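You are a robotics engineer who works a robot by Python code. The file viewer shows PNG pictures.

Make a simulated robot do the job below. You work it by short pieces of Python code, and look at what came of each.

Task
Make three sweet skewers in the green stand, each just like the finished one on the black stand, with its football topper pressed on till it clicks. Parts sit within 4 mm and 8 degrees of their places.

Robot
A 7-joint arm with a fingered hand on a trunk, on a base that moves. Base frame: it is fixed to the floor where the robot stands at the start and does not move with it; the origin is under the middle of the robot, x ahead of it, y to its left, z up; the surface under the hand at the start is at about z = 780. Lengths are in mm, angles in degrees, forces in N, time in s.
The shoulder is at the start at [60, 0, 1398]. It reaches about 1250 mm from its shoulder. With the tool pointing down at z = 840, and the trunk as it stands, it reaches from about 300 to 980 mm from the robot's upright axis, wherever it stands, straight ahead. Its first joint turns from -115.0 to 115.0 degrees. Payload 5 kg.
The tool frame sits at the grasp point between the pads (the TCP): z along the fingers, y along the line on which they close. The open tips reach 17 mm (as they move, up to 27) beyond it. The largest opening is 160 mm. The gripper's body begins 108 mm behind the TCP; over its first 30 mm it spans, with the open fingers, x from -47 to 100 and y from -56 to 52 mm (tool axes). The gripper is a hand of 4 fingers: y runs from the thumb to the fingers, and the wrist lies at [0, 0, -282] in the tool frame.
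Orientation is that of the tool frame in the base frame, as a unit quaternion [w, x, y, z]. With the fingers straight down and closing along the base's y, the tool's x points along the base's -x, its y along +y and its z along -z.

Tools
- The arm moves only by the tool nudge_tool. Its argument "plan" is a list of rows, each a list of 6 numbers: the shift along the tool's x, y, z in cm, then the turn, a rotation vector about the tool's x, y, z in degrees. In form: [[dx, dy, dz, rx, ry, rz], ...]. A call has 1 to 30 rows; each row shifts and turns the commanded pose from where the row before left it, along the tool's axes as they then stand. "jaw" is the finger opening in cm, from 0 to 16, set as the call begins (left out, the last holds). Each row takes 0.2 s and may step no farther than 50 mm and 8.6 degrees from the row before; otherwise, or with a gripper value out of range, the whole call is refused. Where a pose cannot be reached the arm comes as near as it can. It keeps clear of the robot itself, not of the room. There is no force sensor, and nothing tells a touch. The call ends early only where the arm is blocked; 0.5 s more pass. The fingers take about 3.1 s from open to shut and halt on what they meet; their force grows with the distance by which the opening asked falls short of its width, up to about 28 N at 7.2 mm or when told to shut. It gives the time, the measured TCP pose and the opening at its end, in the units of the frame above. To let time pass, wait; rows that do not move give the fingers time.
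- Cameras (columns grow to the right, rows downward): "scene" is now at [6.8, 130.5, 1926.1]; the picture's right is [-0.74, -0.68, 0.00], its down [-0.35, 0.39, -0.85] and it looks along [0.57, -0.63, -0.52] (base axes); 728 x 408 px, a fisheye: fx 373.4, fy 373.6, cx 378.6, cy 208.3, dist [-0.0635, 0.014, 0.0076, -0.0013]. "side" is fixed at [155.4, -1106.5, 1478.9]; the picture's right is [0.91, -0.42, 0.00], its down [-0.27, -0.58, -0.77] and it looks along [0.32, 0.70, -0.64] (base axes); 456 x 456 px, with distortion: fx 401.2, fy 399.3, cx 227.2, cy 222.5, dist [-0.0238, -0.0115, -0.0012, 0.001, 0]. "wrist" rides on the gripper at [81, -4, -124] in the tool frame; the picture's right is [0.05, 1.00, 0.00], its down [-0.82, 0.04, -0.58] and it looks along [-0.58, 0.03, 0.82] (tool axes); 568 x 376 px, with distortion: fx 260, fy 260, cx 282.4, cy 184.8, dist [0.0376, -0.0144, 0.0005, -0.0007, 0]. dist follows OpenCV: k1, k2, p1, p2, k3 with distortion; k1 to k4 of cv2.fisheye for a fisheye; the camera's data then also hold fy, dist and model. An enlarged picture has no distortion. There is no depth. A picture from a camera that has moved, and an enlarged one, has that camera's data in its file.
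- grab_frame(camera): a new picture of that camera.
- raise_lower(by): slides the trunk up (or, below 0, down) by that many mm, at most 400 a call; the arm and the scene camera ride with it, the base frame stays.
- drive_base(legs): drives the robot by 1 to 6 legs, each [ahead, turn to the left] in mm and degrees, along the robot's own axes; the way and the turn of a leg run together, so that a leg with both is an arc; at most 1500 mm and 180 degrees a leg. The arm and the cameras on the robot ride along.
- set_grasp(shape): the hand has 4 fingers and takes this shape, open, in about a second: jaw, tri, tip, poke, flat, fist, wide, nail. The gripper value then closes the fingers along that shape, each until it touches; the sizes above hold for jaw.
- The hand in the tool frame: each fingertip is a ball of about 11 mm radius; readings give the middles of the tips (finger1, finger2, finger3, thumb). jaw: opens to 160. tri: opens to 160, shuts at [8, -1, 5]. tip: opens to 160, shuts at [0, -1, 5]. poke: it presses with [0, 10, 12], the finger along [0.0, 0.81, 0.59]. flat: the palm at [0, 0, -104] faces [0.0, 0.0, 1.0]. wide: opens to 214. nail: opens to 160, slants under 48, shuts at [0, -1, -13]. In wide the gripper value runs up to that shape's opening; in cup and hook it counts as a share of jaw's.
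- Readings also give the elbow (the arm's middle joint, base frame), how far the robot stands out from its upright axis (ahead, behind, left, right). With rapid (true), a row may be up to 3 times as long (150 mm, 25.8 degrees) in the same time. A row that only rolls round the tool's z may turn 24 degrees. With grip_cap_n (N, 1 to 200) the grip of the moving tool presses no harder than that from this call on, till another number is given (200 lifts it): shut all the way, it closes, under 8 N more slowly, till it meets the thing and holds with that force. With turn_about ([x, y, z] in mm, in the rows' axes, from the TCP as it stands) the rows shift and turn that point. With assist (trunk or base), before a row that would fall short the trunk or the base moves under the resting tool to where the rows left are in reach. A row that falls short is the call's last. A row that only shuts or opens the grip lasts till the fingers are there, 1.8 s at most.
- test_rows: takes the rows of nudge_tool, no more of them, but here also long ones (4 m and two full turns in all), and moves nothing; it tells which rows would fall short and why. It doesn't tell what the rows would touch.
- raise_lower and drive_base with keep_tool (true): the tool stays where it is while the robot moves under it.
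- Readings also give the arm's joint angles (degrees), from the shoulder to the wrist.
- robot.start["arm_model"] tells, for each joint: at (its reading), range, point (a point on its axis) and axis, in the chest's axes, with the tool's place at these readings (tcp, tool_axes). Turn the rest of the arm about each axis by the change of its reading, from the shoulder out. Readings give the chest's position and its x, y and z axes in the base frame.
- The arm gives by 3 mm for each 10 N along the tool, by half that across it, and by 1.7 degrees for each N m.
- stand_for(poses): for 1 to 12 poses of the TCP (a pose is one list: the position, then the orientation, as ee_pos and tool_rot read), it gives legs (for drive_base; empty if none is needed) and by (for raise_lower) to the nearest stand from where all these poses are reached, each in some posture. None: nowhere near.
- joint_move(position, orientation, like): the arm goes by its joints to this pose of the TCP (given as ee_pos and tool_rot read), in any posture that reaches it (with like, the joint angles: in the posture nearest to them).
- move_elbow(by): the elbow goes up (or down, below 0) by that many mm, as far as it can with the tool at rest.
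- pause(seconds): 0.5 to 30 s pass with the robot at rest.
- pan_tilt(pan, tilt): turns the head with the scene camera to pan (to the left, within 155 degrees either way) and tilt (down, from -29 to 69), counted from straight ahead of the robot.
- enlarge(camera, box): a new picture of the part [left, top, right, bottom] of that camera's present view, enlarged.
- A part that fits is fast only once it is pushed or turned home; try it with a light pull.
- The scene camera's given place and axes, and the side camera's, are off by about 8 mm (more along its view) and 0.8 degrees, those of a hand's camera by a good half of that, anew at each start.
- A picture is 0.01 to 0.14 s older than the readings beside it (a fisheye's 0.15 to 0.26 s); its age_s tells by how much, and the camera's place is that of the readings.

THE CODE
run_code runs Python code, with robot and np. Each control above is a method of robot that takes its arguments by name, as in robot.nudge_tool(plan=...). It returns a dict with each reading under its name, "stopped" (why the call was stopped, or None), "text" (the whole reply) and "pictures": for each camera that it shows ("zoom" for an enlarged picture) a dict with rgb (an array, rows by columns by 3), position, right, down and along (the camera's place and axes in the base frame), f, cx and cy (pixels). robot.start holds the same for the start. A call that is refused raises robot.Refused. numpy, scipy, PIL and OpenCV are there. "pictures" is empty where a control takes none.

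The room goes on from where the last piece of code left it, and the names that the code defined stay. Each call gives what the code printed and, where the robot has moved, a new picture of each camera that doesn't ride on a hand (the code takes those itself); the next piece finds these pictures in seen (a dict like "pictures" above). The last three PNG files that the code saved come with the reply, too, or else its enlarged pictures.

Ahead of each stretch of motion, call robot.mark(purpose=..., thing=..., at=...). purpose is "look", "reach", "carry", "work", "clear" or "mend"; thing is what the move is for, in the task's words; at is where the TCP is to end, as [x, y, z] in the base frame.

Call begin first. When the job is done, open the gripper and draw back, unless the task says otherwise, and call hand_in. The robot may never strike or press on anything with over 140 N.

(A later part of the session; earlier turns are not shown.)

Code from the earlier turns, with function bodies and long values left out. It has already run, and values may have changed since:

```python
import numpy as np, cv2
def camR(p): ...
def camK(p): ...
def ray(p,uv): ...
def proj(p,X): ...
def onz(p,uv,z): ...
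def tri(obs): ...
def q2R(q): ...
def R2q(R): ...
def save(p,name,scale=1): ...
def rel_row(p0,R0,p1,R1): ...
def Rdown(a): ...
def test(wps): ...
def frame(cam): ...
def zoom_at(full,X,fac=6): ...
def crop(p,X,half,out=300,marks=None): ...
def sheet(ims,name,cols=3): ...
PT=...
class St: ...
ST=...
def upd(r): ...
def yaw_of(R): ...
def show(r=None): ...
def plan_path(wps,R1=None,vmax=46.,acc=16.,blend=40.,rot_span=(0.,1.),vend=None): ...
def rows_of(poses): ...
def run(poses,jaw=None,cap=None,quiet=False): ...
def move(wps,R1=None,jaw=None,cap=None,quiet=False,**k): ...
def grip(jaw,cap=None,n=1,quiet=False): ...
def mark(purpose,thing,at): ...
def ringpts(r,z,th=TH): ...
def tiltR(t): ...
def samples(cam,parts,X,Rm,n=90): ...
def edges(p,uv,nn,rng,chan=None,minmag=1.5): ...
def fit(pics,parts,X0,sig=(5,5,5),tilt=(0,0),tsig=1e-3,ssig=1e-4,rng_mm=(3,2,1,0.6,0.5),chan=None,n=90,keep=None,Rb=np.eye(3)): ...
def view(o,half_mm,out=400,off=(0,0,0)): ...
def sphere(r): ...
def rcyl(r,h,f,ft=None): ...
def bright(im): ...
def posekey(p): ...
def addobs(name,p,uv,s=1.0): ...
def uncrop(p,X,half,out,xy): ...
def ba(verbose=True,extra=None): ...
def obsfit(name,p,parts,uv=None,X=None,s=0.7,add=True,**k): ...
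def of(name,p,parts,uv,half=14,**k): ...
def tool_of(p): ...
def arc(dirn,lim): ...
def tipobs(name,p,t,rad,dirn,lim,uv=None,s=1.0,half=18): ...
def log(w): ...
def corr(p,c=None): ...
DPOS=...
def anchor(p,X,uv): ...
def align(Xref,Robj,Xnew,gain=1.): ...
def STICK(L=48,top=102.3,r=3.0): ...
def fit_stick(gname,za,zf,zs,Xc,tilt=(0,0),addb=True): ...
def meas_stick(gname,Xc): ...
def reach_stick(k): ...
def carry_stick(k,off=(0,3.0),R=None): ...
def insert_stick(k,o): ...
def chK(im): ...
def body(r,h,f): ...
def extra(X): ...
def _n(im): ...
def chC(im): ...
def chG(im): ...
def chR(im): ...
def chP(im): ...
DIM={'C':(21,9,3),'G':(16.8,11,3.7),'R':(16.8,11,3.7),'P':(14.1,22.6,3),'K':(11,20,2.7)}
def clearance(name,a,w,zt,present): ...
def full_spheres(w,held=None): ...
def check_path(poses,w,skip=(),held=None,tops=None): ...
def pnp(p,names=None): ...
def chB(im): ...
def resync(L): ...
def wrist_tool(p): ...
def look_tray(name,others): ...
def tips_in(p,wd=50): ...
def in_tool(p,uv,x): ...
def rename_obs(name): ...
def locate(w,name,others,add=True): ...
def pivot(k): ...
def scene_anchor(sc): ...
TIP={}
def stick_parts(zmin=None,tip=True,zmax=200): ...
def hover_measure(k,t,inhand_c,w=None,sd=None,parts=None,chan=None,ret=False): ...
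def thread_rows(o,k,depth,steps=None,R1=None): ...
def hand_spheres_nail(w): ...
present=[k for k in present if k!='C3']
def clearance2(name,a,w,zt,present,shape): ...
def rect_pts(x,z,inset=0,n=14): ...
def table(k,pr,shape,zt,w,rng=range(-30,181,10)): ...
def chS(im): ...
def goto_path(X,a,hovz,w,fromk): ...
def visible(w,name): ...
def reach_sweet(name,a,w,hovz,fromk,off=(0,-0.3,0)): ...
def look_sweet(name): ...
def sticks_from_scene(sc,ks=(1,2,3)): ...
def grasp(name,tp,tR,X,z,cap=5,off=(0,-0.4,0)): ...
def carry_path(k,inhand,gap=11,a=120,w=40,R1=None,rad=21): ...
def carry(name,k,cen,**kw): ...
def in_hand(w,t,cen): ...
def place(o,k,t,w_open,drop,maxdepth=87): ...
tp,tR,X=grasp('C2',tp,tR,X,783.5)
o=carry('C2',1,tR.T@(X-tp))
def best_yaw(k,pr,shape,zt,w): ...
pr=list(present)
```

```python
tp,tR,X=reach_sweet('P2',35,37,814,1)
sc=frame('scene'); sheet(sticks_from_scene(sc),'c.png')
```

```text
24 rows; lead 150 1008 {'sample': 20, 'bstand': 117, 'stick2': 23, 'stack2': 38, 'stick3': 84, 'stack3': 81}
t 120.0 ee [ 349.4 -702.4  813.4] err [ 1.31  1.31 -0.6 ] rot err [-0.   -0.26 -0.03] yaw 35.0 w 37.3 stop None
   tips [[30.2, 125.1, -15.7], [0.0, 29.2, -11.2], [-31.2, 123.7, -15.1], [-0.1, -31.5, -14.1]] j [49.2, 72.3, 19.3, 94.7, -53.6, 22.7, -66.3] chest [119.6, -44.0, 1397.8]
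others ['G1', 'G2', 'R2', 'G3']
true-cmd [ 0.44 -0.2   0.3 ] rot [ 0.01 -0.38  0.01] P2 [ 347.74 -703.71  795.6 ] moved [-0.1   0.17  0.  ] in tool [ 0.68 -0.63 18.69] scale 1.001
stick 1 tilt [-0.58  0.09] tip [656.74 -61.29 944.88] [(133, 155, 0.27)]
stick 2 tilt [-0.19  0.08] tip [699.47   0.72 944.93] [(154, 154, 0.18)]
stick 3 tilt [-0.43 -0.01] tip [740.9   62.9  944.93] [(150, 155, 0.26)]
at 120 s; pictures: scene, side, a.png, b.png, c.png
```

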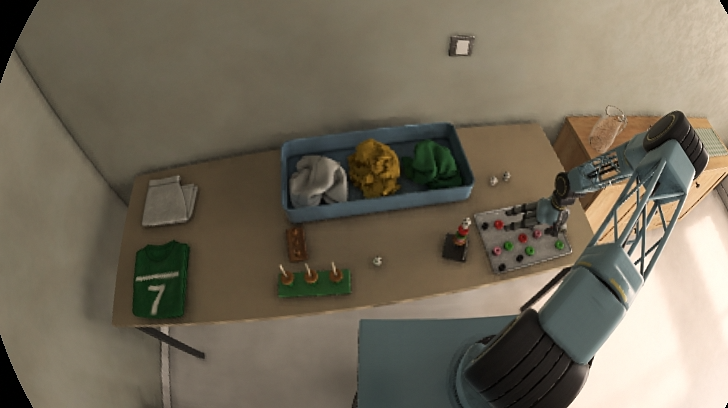

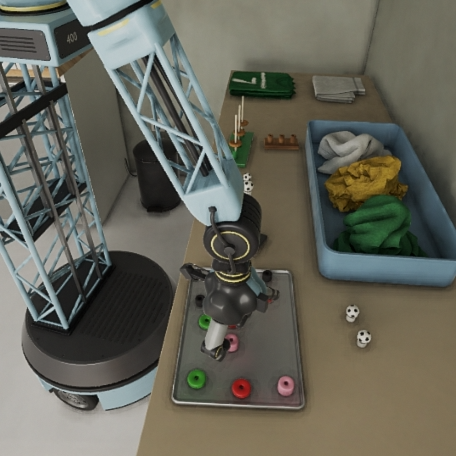

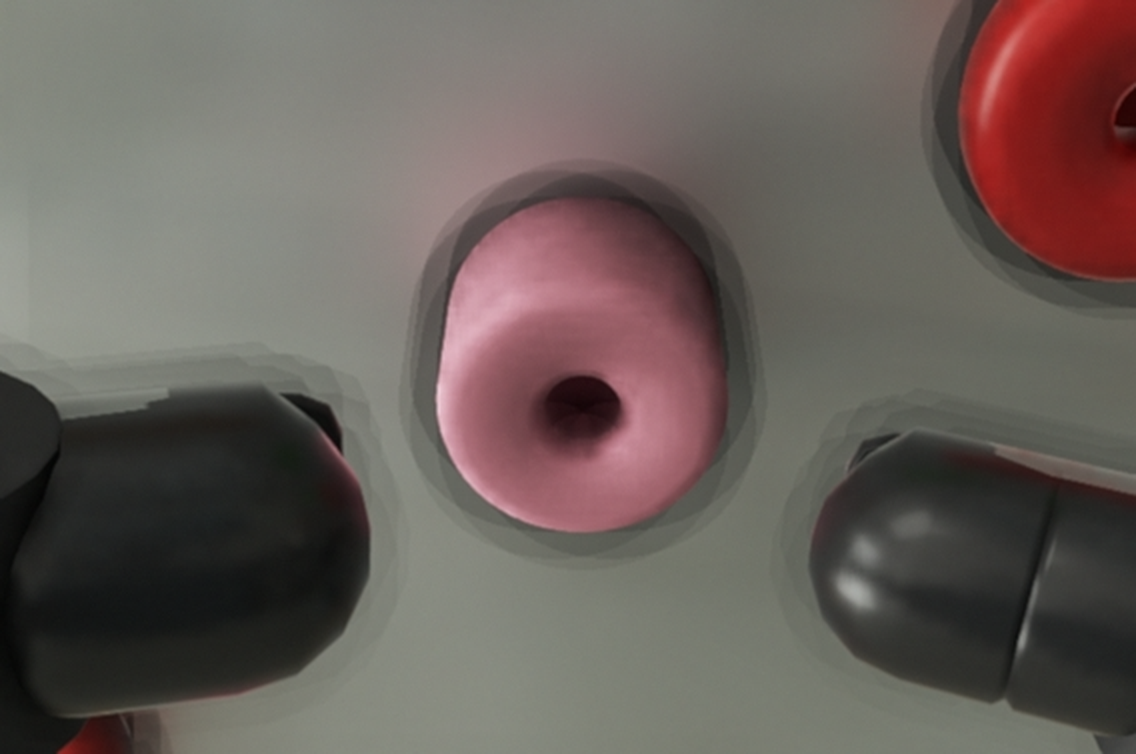

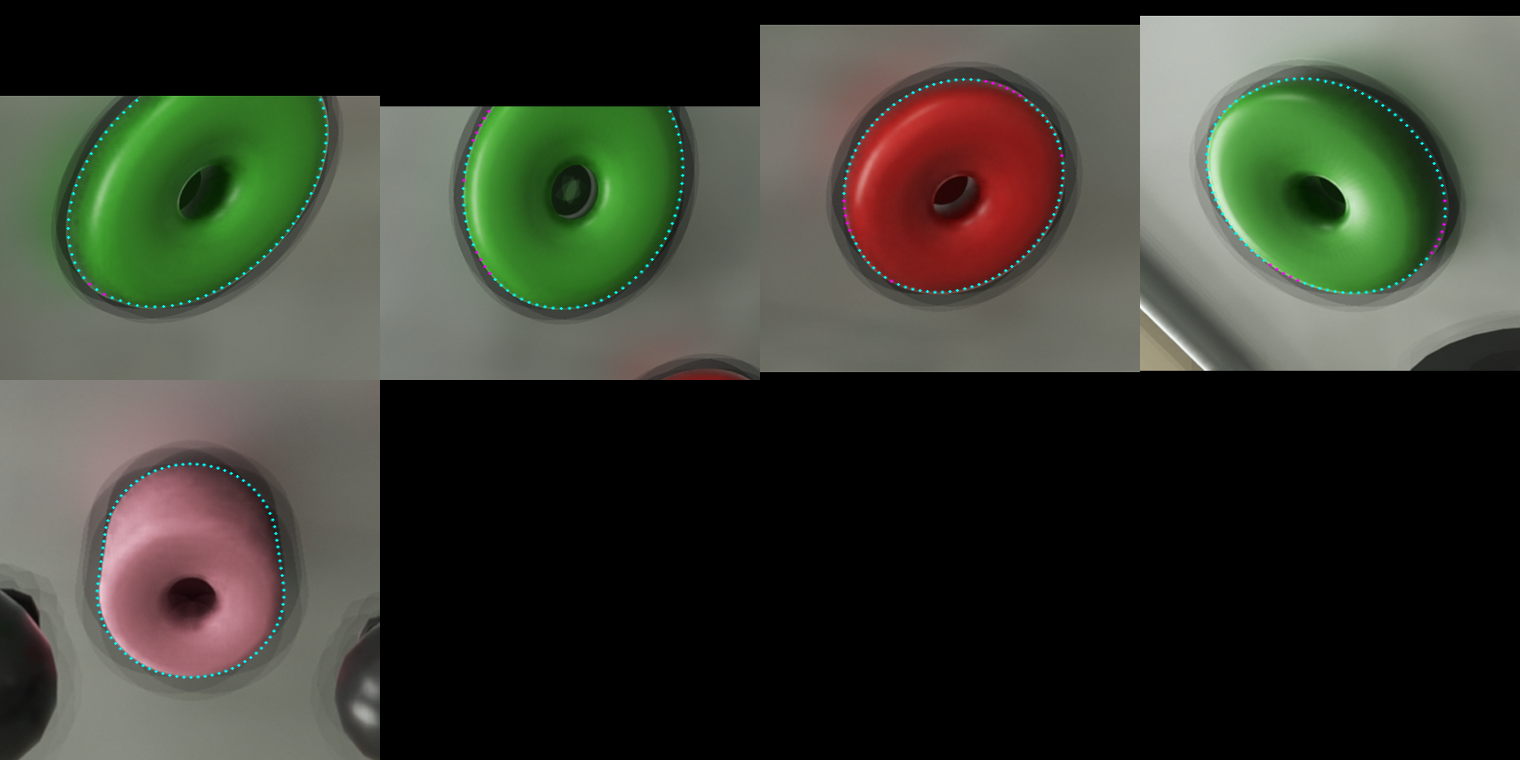

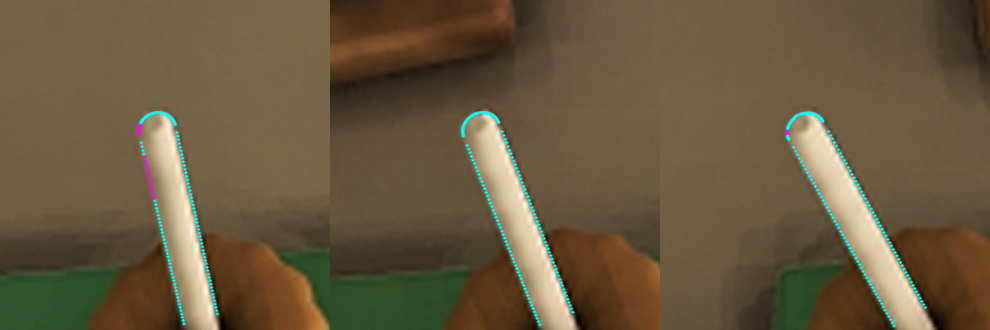

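```python
tp,tR,X=grasp('P2',tp,tR,X,787.0)
```

```text
t 121.2 ee [ 349.4 -704.6  786.9] err [ 1.77 -1.31  0.2 ] rot err [-0.   -0.26 -0.03] yaw 35.0 w 37.3 stop None
   tips [[30.2, 125.1, -15.7], [0.0, 29.2, -11.2], [-31.2, 123.7, -15.1], [-0.1, -31.5, -14.1]] j [48.4, 75.1, 18.3, 92.5, -54.0, 21.6, -66.1] chest [119.6, -44.0, 1397.8]
t 122.7 ee [ 348.9 -703.3  788.1] err [ 1.27 -0.01  1.4 ] rot err [ 0.04 -0.41  0.13] yaw 35.1 w 24.5 stop None
   tips [[29.8, 114.5, -6.2], [-0.2, 21.5, -12.1], [-30.4, 113.1, -6.0], [0.4, -26.2, -15.1]] j [48.4, 75.1, 18.3, 92.5, -53.9, 21.6, -66.2] chest [119.7, -44.0, 1397.8]
true-cmd [ 1.46 -0.82  0.12] rot [-0.01 -0.35  0.1 ] P2 [ 347.76 -704.29  795.6 ] moved [-0.08 -0.41  0.  ] in tool [ 0.58 -1.15 -8.79] scale 0.989
at 123 s; pictures: scene, side, a.png, b.png
```

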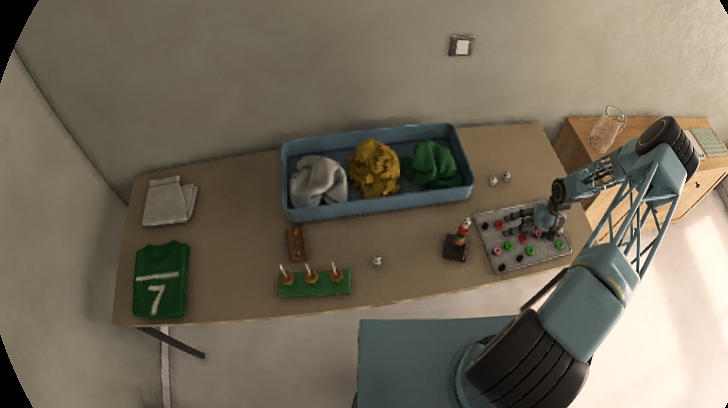

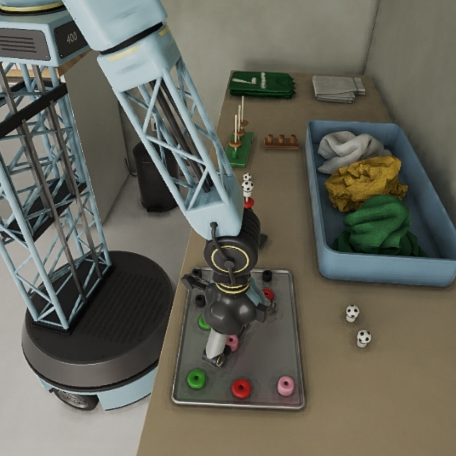

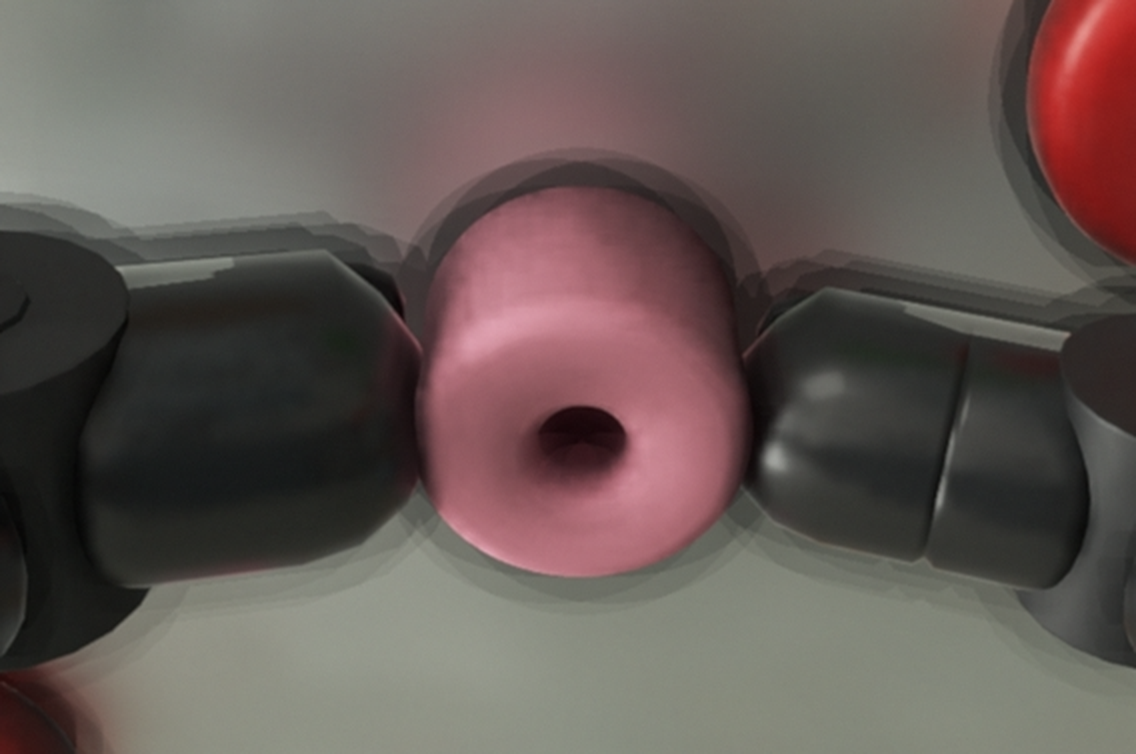

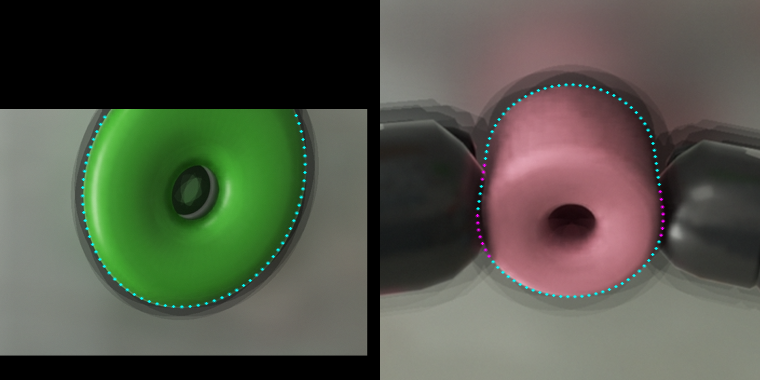

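```python
o=carry('P2',3,tR.T@(X-tp))
```

```text
28 rows; lead 130 1008 {'sample': 16, 'bstand': 117, 'stick1': 51, 'stack1': 141, 'stick2': 52, 'stack2': 108}
t 128.8 ee [740.7  65.2 958. ] err [-0.33  1.31 -1.05] rot err [ 0.28 -0.16  0.13] yaw 120.1 w 23.9 stop None
   tips [[30.4, 99.9, 0.8], [-0.2, 21.5, -12.1], [-29.4, 99.9, 2.1], [0.4, -26.3, -13.9]] j [-24.4, 60.4, 36.5, 111.5, -68.8, 33.5, -50.3] chest [121.6, -42.6, 1398.1]
stick tilt [ 0.02 -0.  ] tip [742.07  62.99 944.51] vs head [ 1.17  0.09 -0.42] [(144, 155, 0.39), (107, 107, 0.26)]
top item off axis [-1.29 -0.4   0.  ] [(78, 90, 0.56)] [(75, 160, 0.67)] shift by item [-0.36  0.67  0.  ] by shaft [-1.9  -0.04  0.01]
wrist shift [0.33 0.15 0.  ] [(78, 78, 0.16)]
held [739.94  64.42 968.18] in tool [ 0.9  -0.69 -8.84] tilt [-1.6  -0.26] [(137, 160, 0.42), (96, 160, 0.45)] hole-tip [-1.81  1.48 12.37]  true-cmd [-0.64  1.62  0.3 ]
at 129 s; pictures: scene, side, a.png
```

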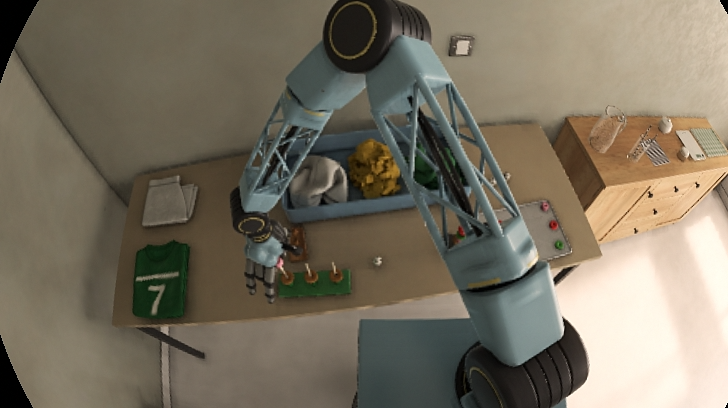

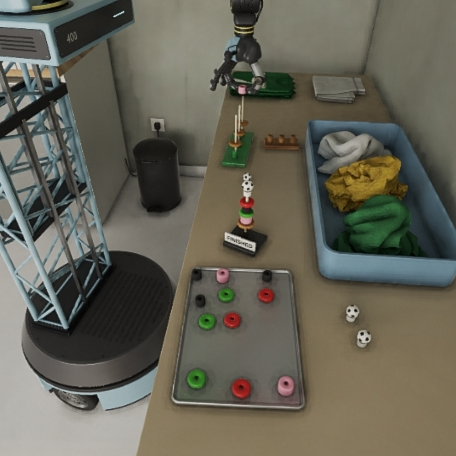

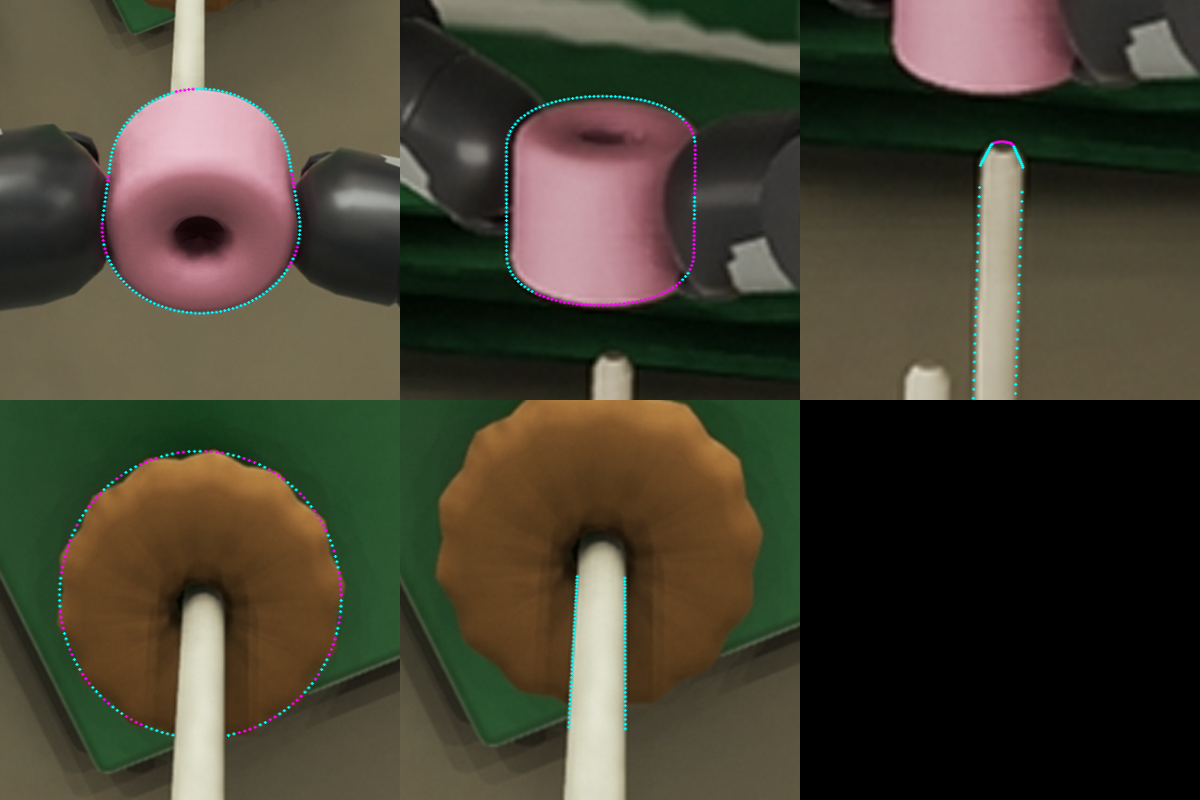

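```python
dB=np.array([1.05,0.0,0]); PT['h1']=PT['h1']+dB; DPOS[posekey(ST.zc)]=DPOS[posekey(ST.zc)]+dB; BIAS=np.zeros(3)
for k in TIP: TIP[k]=TIP[k]+dB
o=hover_measure(3,'P',(0.6,-1,-8.8))
```

```text
stick tilt [-0.01  0.02] tip [742.06  63.11 944.53] vs head [ 0.11  0.2  -0.4 ] [(139, 155, 0.38), (107, 107, 0.27)]
top item off axis [-0.26 -0.48  0.  ] [(78, 90, 0.56)] [(72, 160, 0.66)] shift by item [-1.28  0.15  0.01] by shaft [-1.95  0.04  0.01]
wrist shift [1.08 0.67 0.  ] [(78, 78, 0.19)]
held [740.8   65.04 968.01] in tool [ 0.75 -0.66 -8.67] tilt [-0.81  0.51] [(131, 160, 0.42), (63, 160, 0.46)] hole-tip [-1.09  1.83 12.18]  true-cmd [0.11 2.14 0.3 ]
at 129 s; pictures: a.png
```

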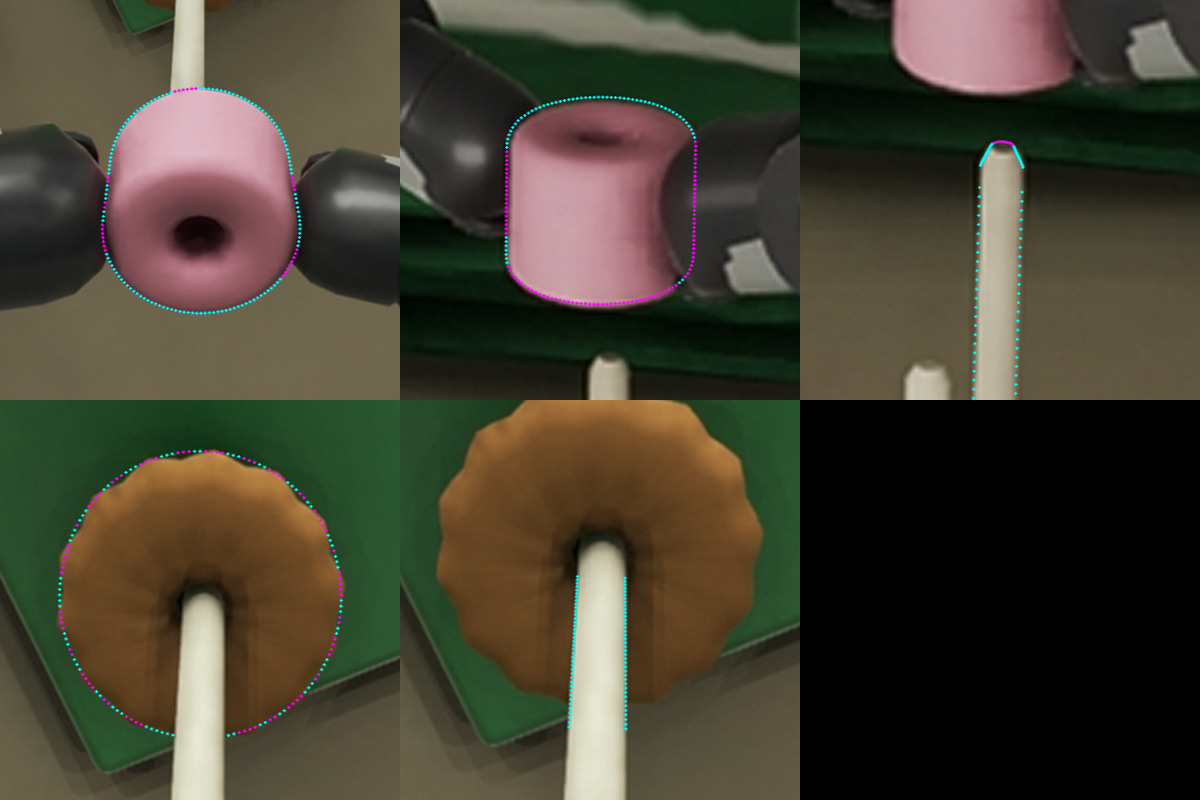

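```python
o.low=o.tip+[-1.4,1.7,12.25]
place(o,3,'P',38,2,maxdepth=89)
```

```text
t 130.4 ee [743.4  63.8 933. ] err [ 0.99  1.68 -0.8 ] rot err [ 0.31 -0.27  0.27] yaw 120.3 w 23.9 stop None
   tips [[30.4, 99.9, 0.8], [-0.2, 21.5, -12.1], [-29.4, 99.9, 2.1], [0.4, -26.3, -13.9]] j [-25.2, 62.8, 35.0, 110.3, -71.0, 32.4, -49.0] chest [121.7, -42.5, 1397.7]
shift in hand [ 0.01 -0.01 -0.  ]
t 132.1 ee [743.3  62.9 857.9] err [0.99 1.2  0.1 ] rot err [-0.14  0.08  0.02] yaw 120.0 w 23.9 stop None
   tips [[30.4, 99.9, 0.8], [-0.2, 21.5, -12.1], [-29.4, 99.9, 2.1], [0.4, -26.3, -13.9]] j [-28.8, 69.5, 30.1, 105.9, -76.1, 29.1, -45.2] chest [121.4, -42.5, 1397.7]
t 133.7 ee [743.3  62.9 857.5] err [ 0.99  1.2  -0.3 ] rot err [-0.14  0.08  0.13] yaw 120.1 w 37.7 stop None
   tips [[29.9, 123.8, -14.0], [-0.4, 28.2, -11.0], [-29.1, 124.5, -14.8], [0.9, -32.7, -13.9]] j [-28.8, 69.5, 30.1, 105.9, -76.2, 29.0, -45.1] chest [121.6, -42.5, 1397.7]
at 134 s; pictures: scene, side, a.png
```

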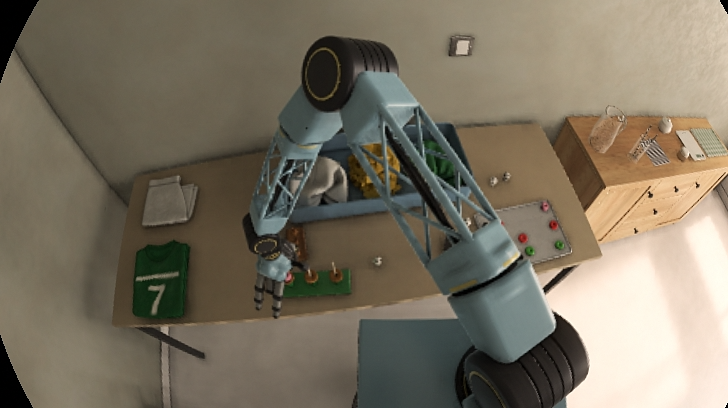

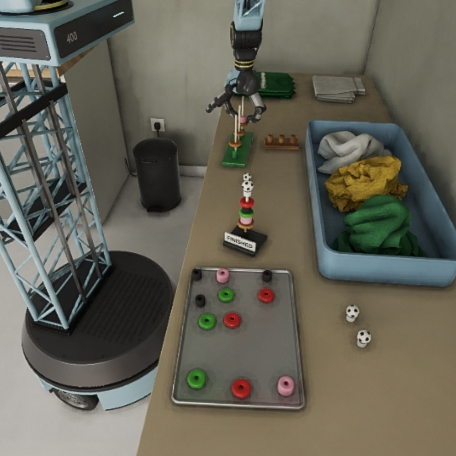

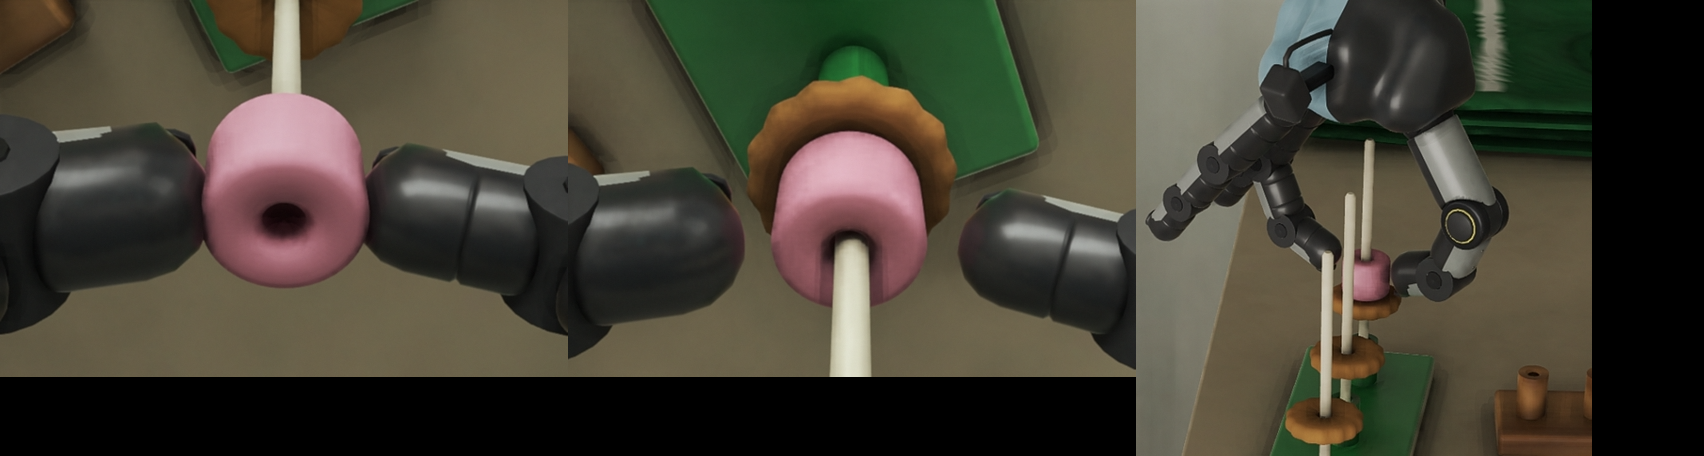

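```python
tp,tR,X=reach_sweet('P1',120,36,814,3)
sc=frame('scene'); sheet(sticks_from_scene(sc),'c.png')
```

```text
24 rows; lead 120 1020 {'sample': 25, 'bstand': 63, 'stick1': 63, 'stack1': 102, 'stick2': 30, 'stack2': 36}
t 138.9 ee [ 406.7 -534.1  813.1] err [ 2.3  -0.69 -0.9 ] rot err [0.   0.   0.13] yaw 120.1 w 36.4 stop None
   tips [[30.0, 125.2, -15.0], [-0.5, 28.8, -12.1], [-30.1, 123.9, -13.9], [0.1, -31.0, -14.5]] j [34.8, 67.9, 13.0, 114.3, -98.1, 12.1, -91.3] chest [121.1, -43.1, 1396.3]
others ['G1']
true-cmd [ 1.2  -0.44 -0.96] rot [-0.04 -0.05  0.22] P1 [ 404.51 -533.51  795.64] moved [-0.04  0.16  0.  ] in tool [ 0.78  0.87 17.4 ] scale 1.002
stick 1 tilt [-0.12  0.1 ] tip [657.98 -60.94 944.88] [(133, 155, 0.35)]
stick 2 tilt [ 0.35 -0.02] tip [700.82   0.69 944.93] [(148, 154, 0.24)]
stick 3 tilt [0.3  0.03] tip [742.64  62.79 944.93] [(125, 125, 0.2)]
at 139 s; pictures: scene, side, a.png, b.png, c.png
```

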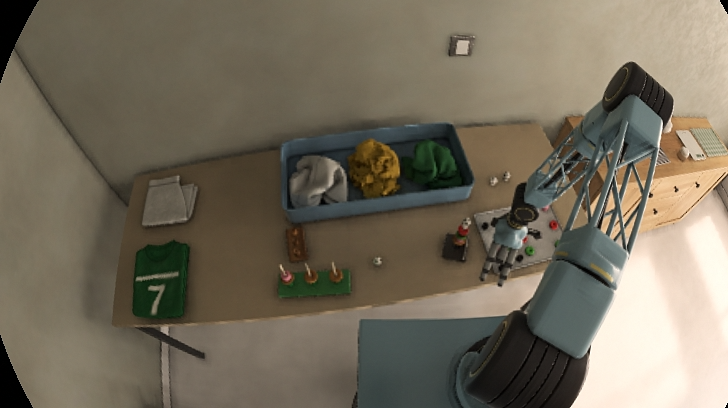

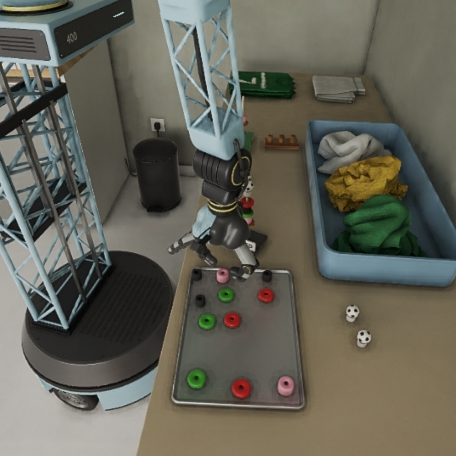

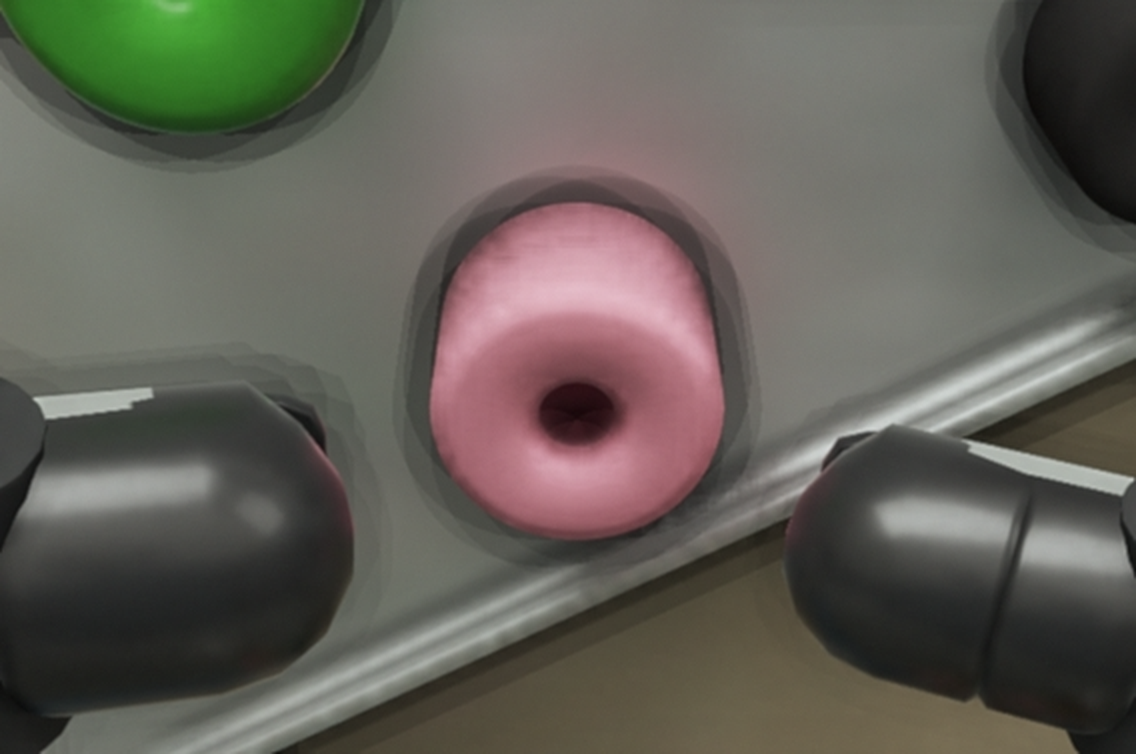

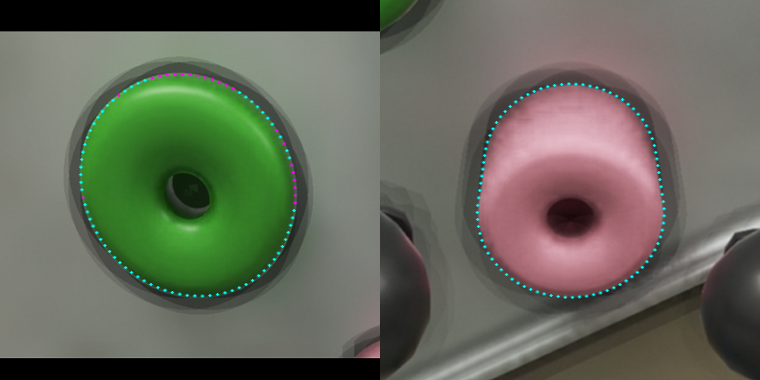

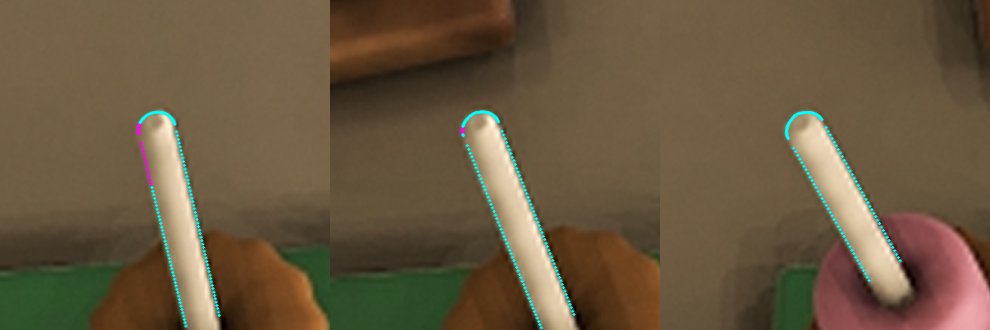

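```python
tp,tR,X=grasp('P1',tp,tR,X,788.0)
```

```text
t 140.2 ee [ 404.2 -533.1  789.2] err [ 1.1  -0.37  0.24] rot err [-0.11 -0.03  0.13] yaw 120.1 w 36.4 stop None
   tips [[30.0, 125.2, -15.0], [-0.5, 28.8, -12.1], [-30.1, 123.9, -13.9], [0.1, -31.0, -14.5]] j [36.2, 71.0, 14.2, 112.6, -102.8, 13.7, -88.0] chest [120.9, -43.2, 1396.0]
t 141.5 ee [ 404.2 -532.9  789.2] err [ 1.1  -0.17  0.24] rot err [-0.11 -0.03  0.13] yaw 120.1 w 23.3 stop None
   tips [[30.3, 116.9, -9.2], [0.2, 20.3, -12.3], [-30.7, 116.9, -8.8], [0.6, -25.4, -13.7]] j [36.2, 71.0, 14.2, 112.6, -103.0, 13.7, -88.0] chest [121.0, -43.0, 1396.0]
true-cmd [ 0.78 -0.8   0.21] rot [-0.02 -0.03  0.24] P1 [ 405.24 -533.89  795.64] moved [ 0.69 -0.22  0.  ] in tool [-0.99 -1.01 -6.46] scale 0.969
at 142 s; pictures: scene, side, a.png, b.png
```

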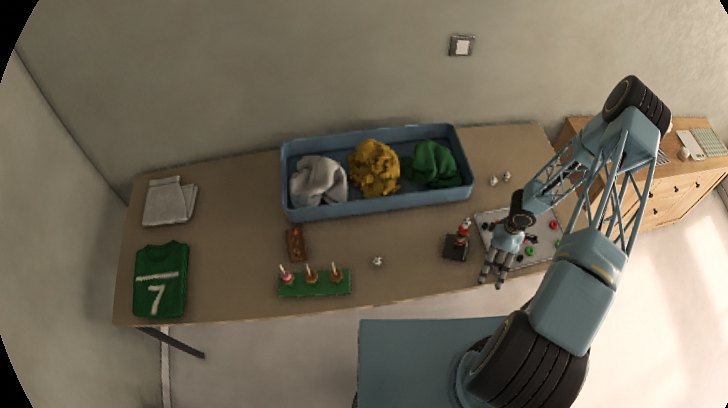

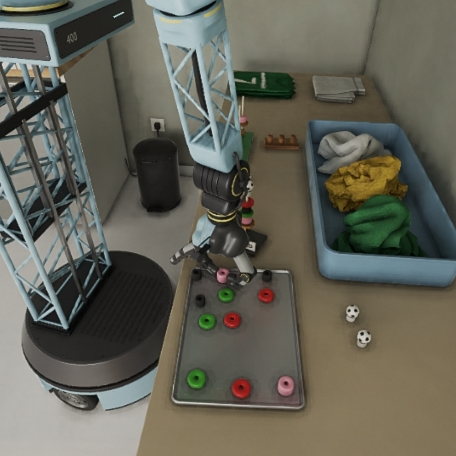

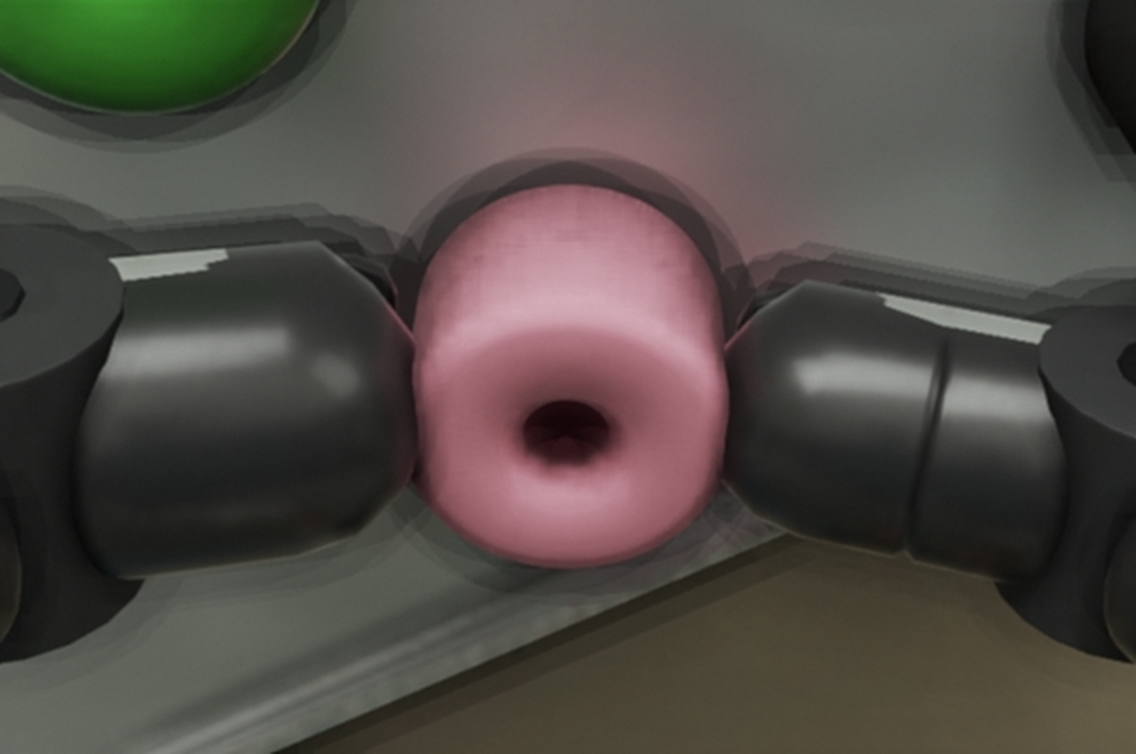

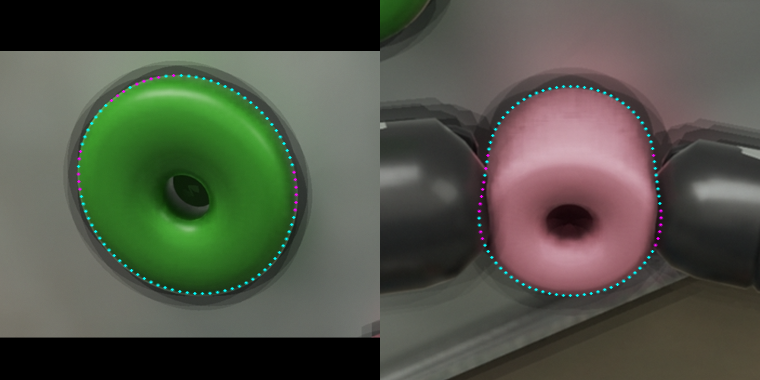

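```python
o=carry('P1',2,tR.T@(X-tp))
```

```text
23 rows; lead 130 1025 {'sample': 22, 'bstand': 54, 'stick1': 54, 'stack1': 107, 'stick3': 55, 'stack3': 86}
t 146.6 ee [697.1   2.3 959.8] err [-1.56  1.53 -1.57] rot err [ 0.03 -0.11  0.02] yaw 120.0 w 22.7 stop None
   tips [[30.2, 100.1, 2.4], [0.6, 19.8, -12.3], [-29.7, 99.0, 2.9], [0.6, -25.4, -13.7]] j [-21.2, 55.9, 31.6, 119.7, -72.8, 26.9, -48.6] chest [121.2, -42.6, 1396.4]
stick tilt [0.   0.09] tip [700.48   0.98 944.06] vs head [-0.35  0.29 -0.88] [(127, 155, 0.45), (106, 106, 0.2)]
top item off axis [0.54 0.1  0.  ] [(77, 90, 0.58)] [(67, 160, 0.61)] shift by item [-1.72  0.79  0.01] by shaft [-2.47  0.85  0.01]
wrist shift [1.06 1.59 0.  ] [(78, 78, 0.1)]
held [698.93   0.71 968.43] in tool [-0.85 -1.31 -6.92] tilt [1.01 0.25] [(117, 160, 0.47), (73, 160, 0.45)] hole-tip [-1.74 -0.32 13.08]  true-cmd [-1.11  0.67  0.15]
at 147 s; pictures: scene, side, a.png
```

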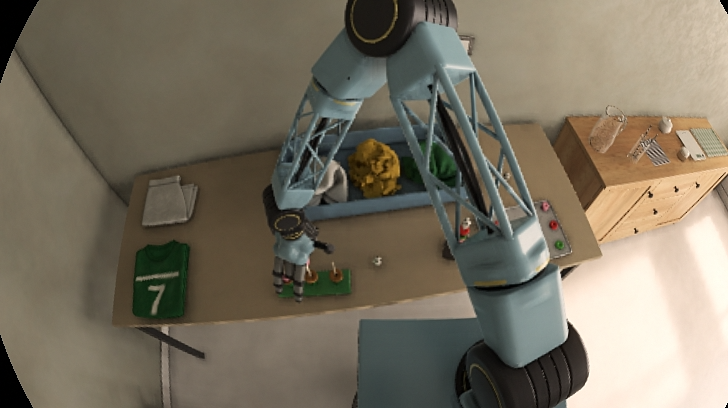

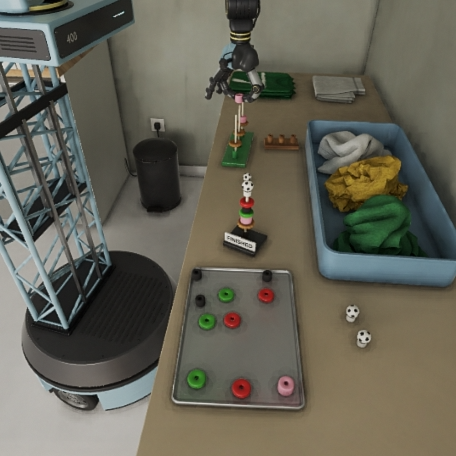

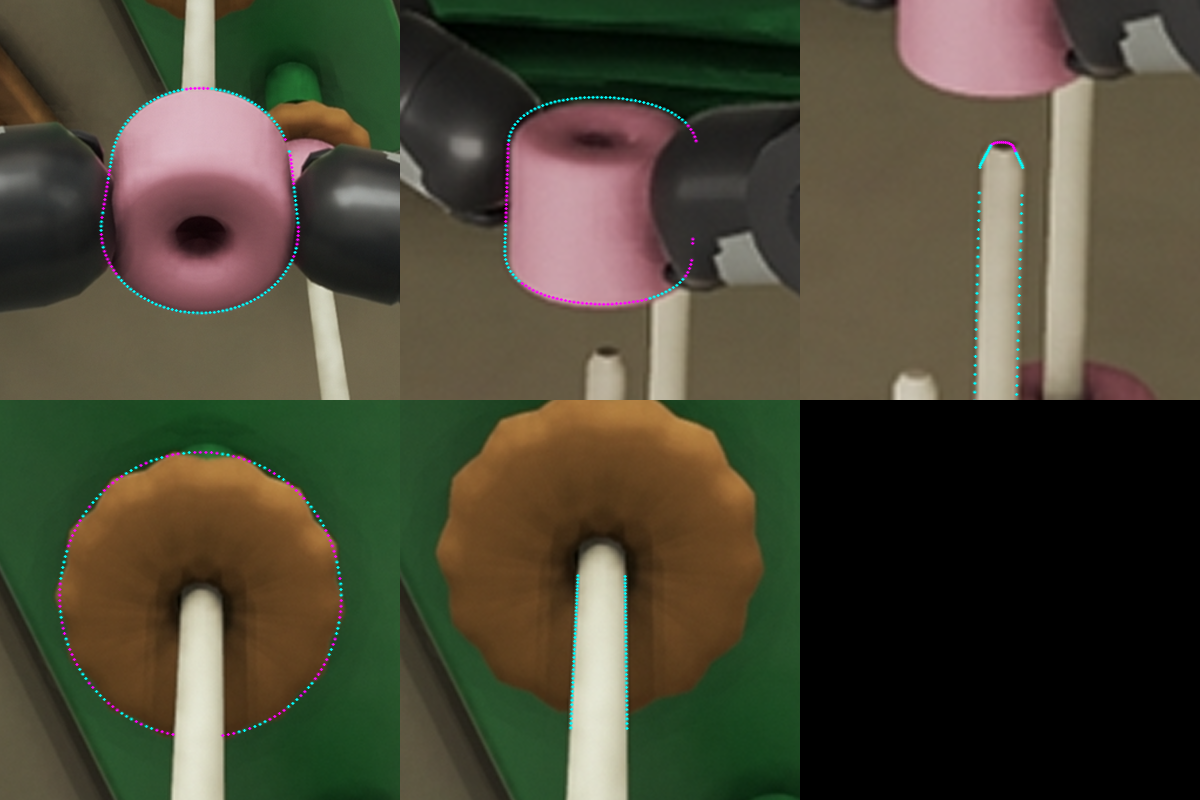

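```python
place(o,2,'P',38,2,maxdepth=89)
import shutil; shutil.copy('a.png','d.png')
```

```text
t 148.3 ee [699.5   1.7 935. ] err [-0.84  0.69 -0.29] rot err [ 0.03 -0.11  0.02] yaw 120.0 w 22.7 stop None
   tips [[30.2, 100.1, 2.4], [0.6, 19.8, -12.3], [-29.7, 99.0, 2.9], [0.6, -25.4, -13.7]] j [-22.6, 58.5, 29.7, 118.3, -75.9, 25.8, -46.0] chest [120.1, -43.2, 1397.9]
shift in hand [-0.    0.02 -0.  ]
t 149.8 ee [699.8   0.1 859.3] err [-0.19 -0.45  0.01] rot err [ 0.03 -0.11  0.02] yaw 120.0 w 22.7 stop None
   tips [[30.2, 100.1, 2.4], [0.6, 19.8, -12.3], [-29.7, 99.0, 2.9], [0.6, -25.4, -13.7]] j [-27.0, 65.7, 23.9, 114.0, -84.9, 21.7, -38.0] chest [120.3, -43.3, 1398.1]
t 151.5 ee [699.3   1.2 858.8] err [-0.69  0.65 -0.49] rot err [ 0.17 -0.19  0.02] yaw 120.0 w 37.7 stop None
   tips [[30.0, 124.0, -14.4], [0.0, 29.7, -11.8], [-29.9, 125.0, -14.8], [0.0, -32.5, -14.1]] j [-27.0, 65.7, 23.9, 114.1, -85.0, 21.6, -37.8] chest [120.0, -43.2, 1398.1]
at 152 s; pictures: scene, side, a.png, d.png
```

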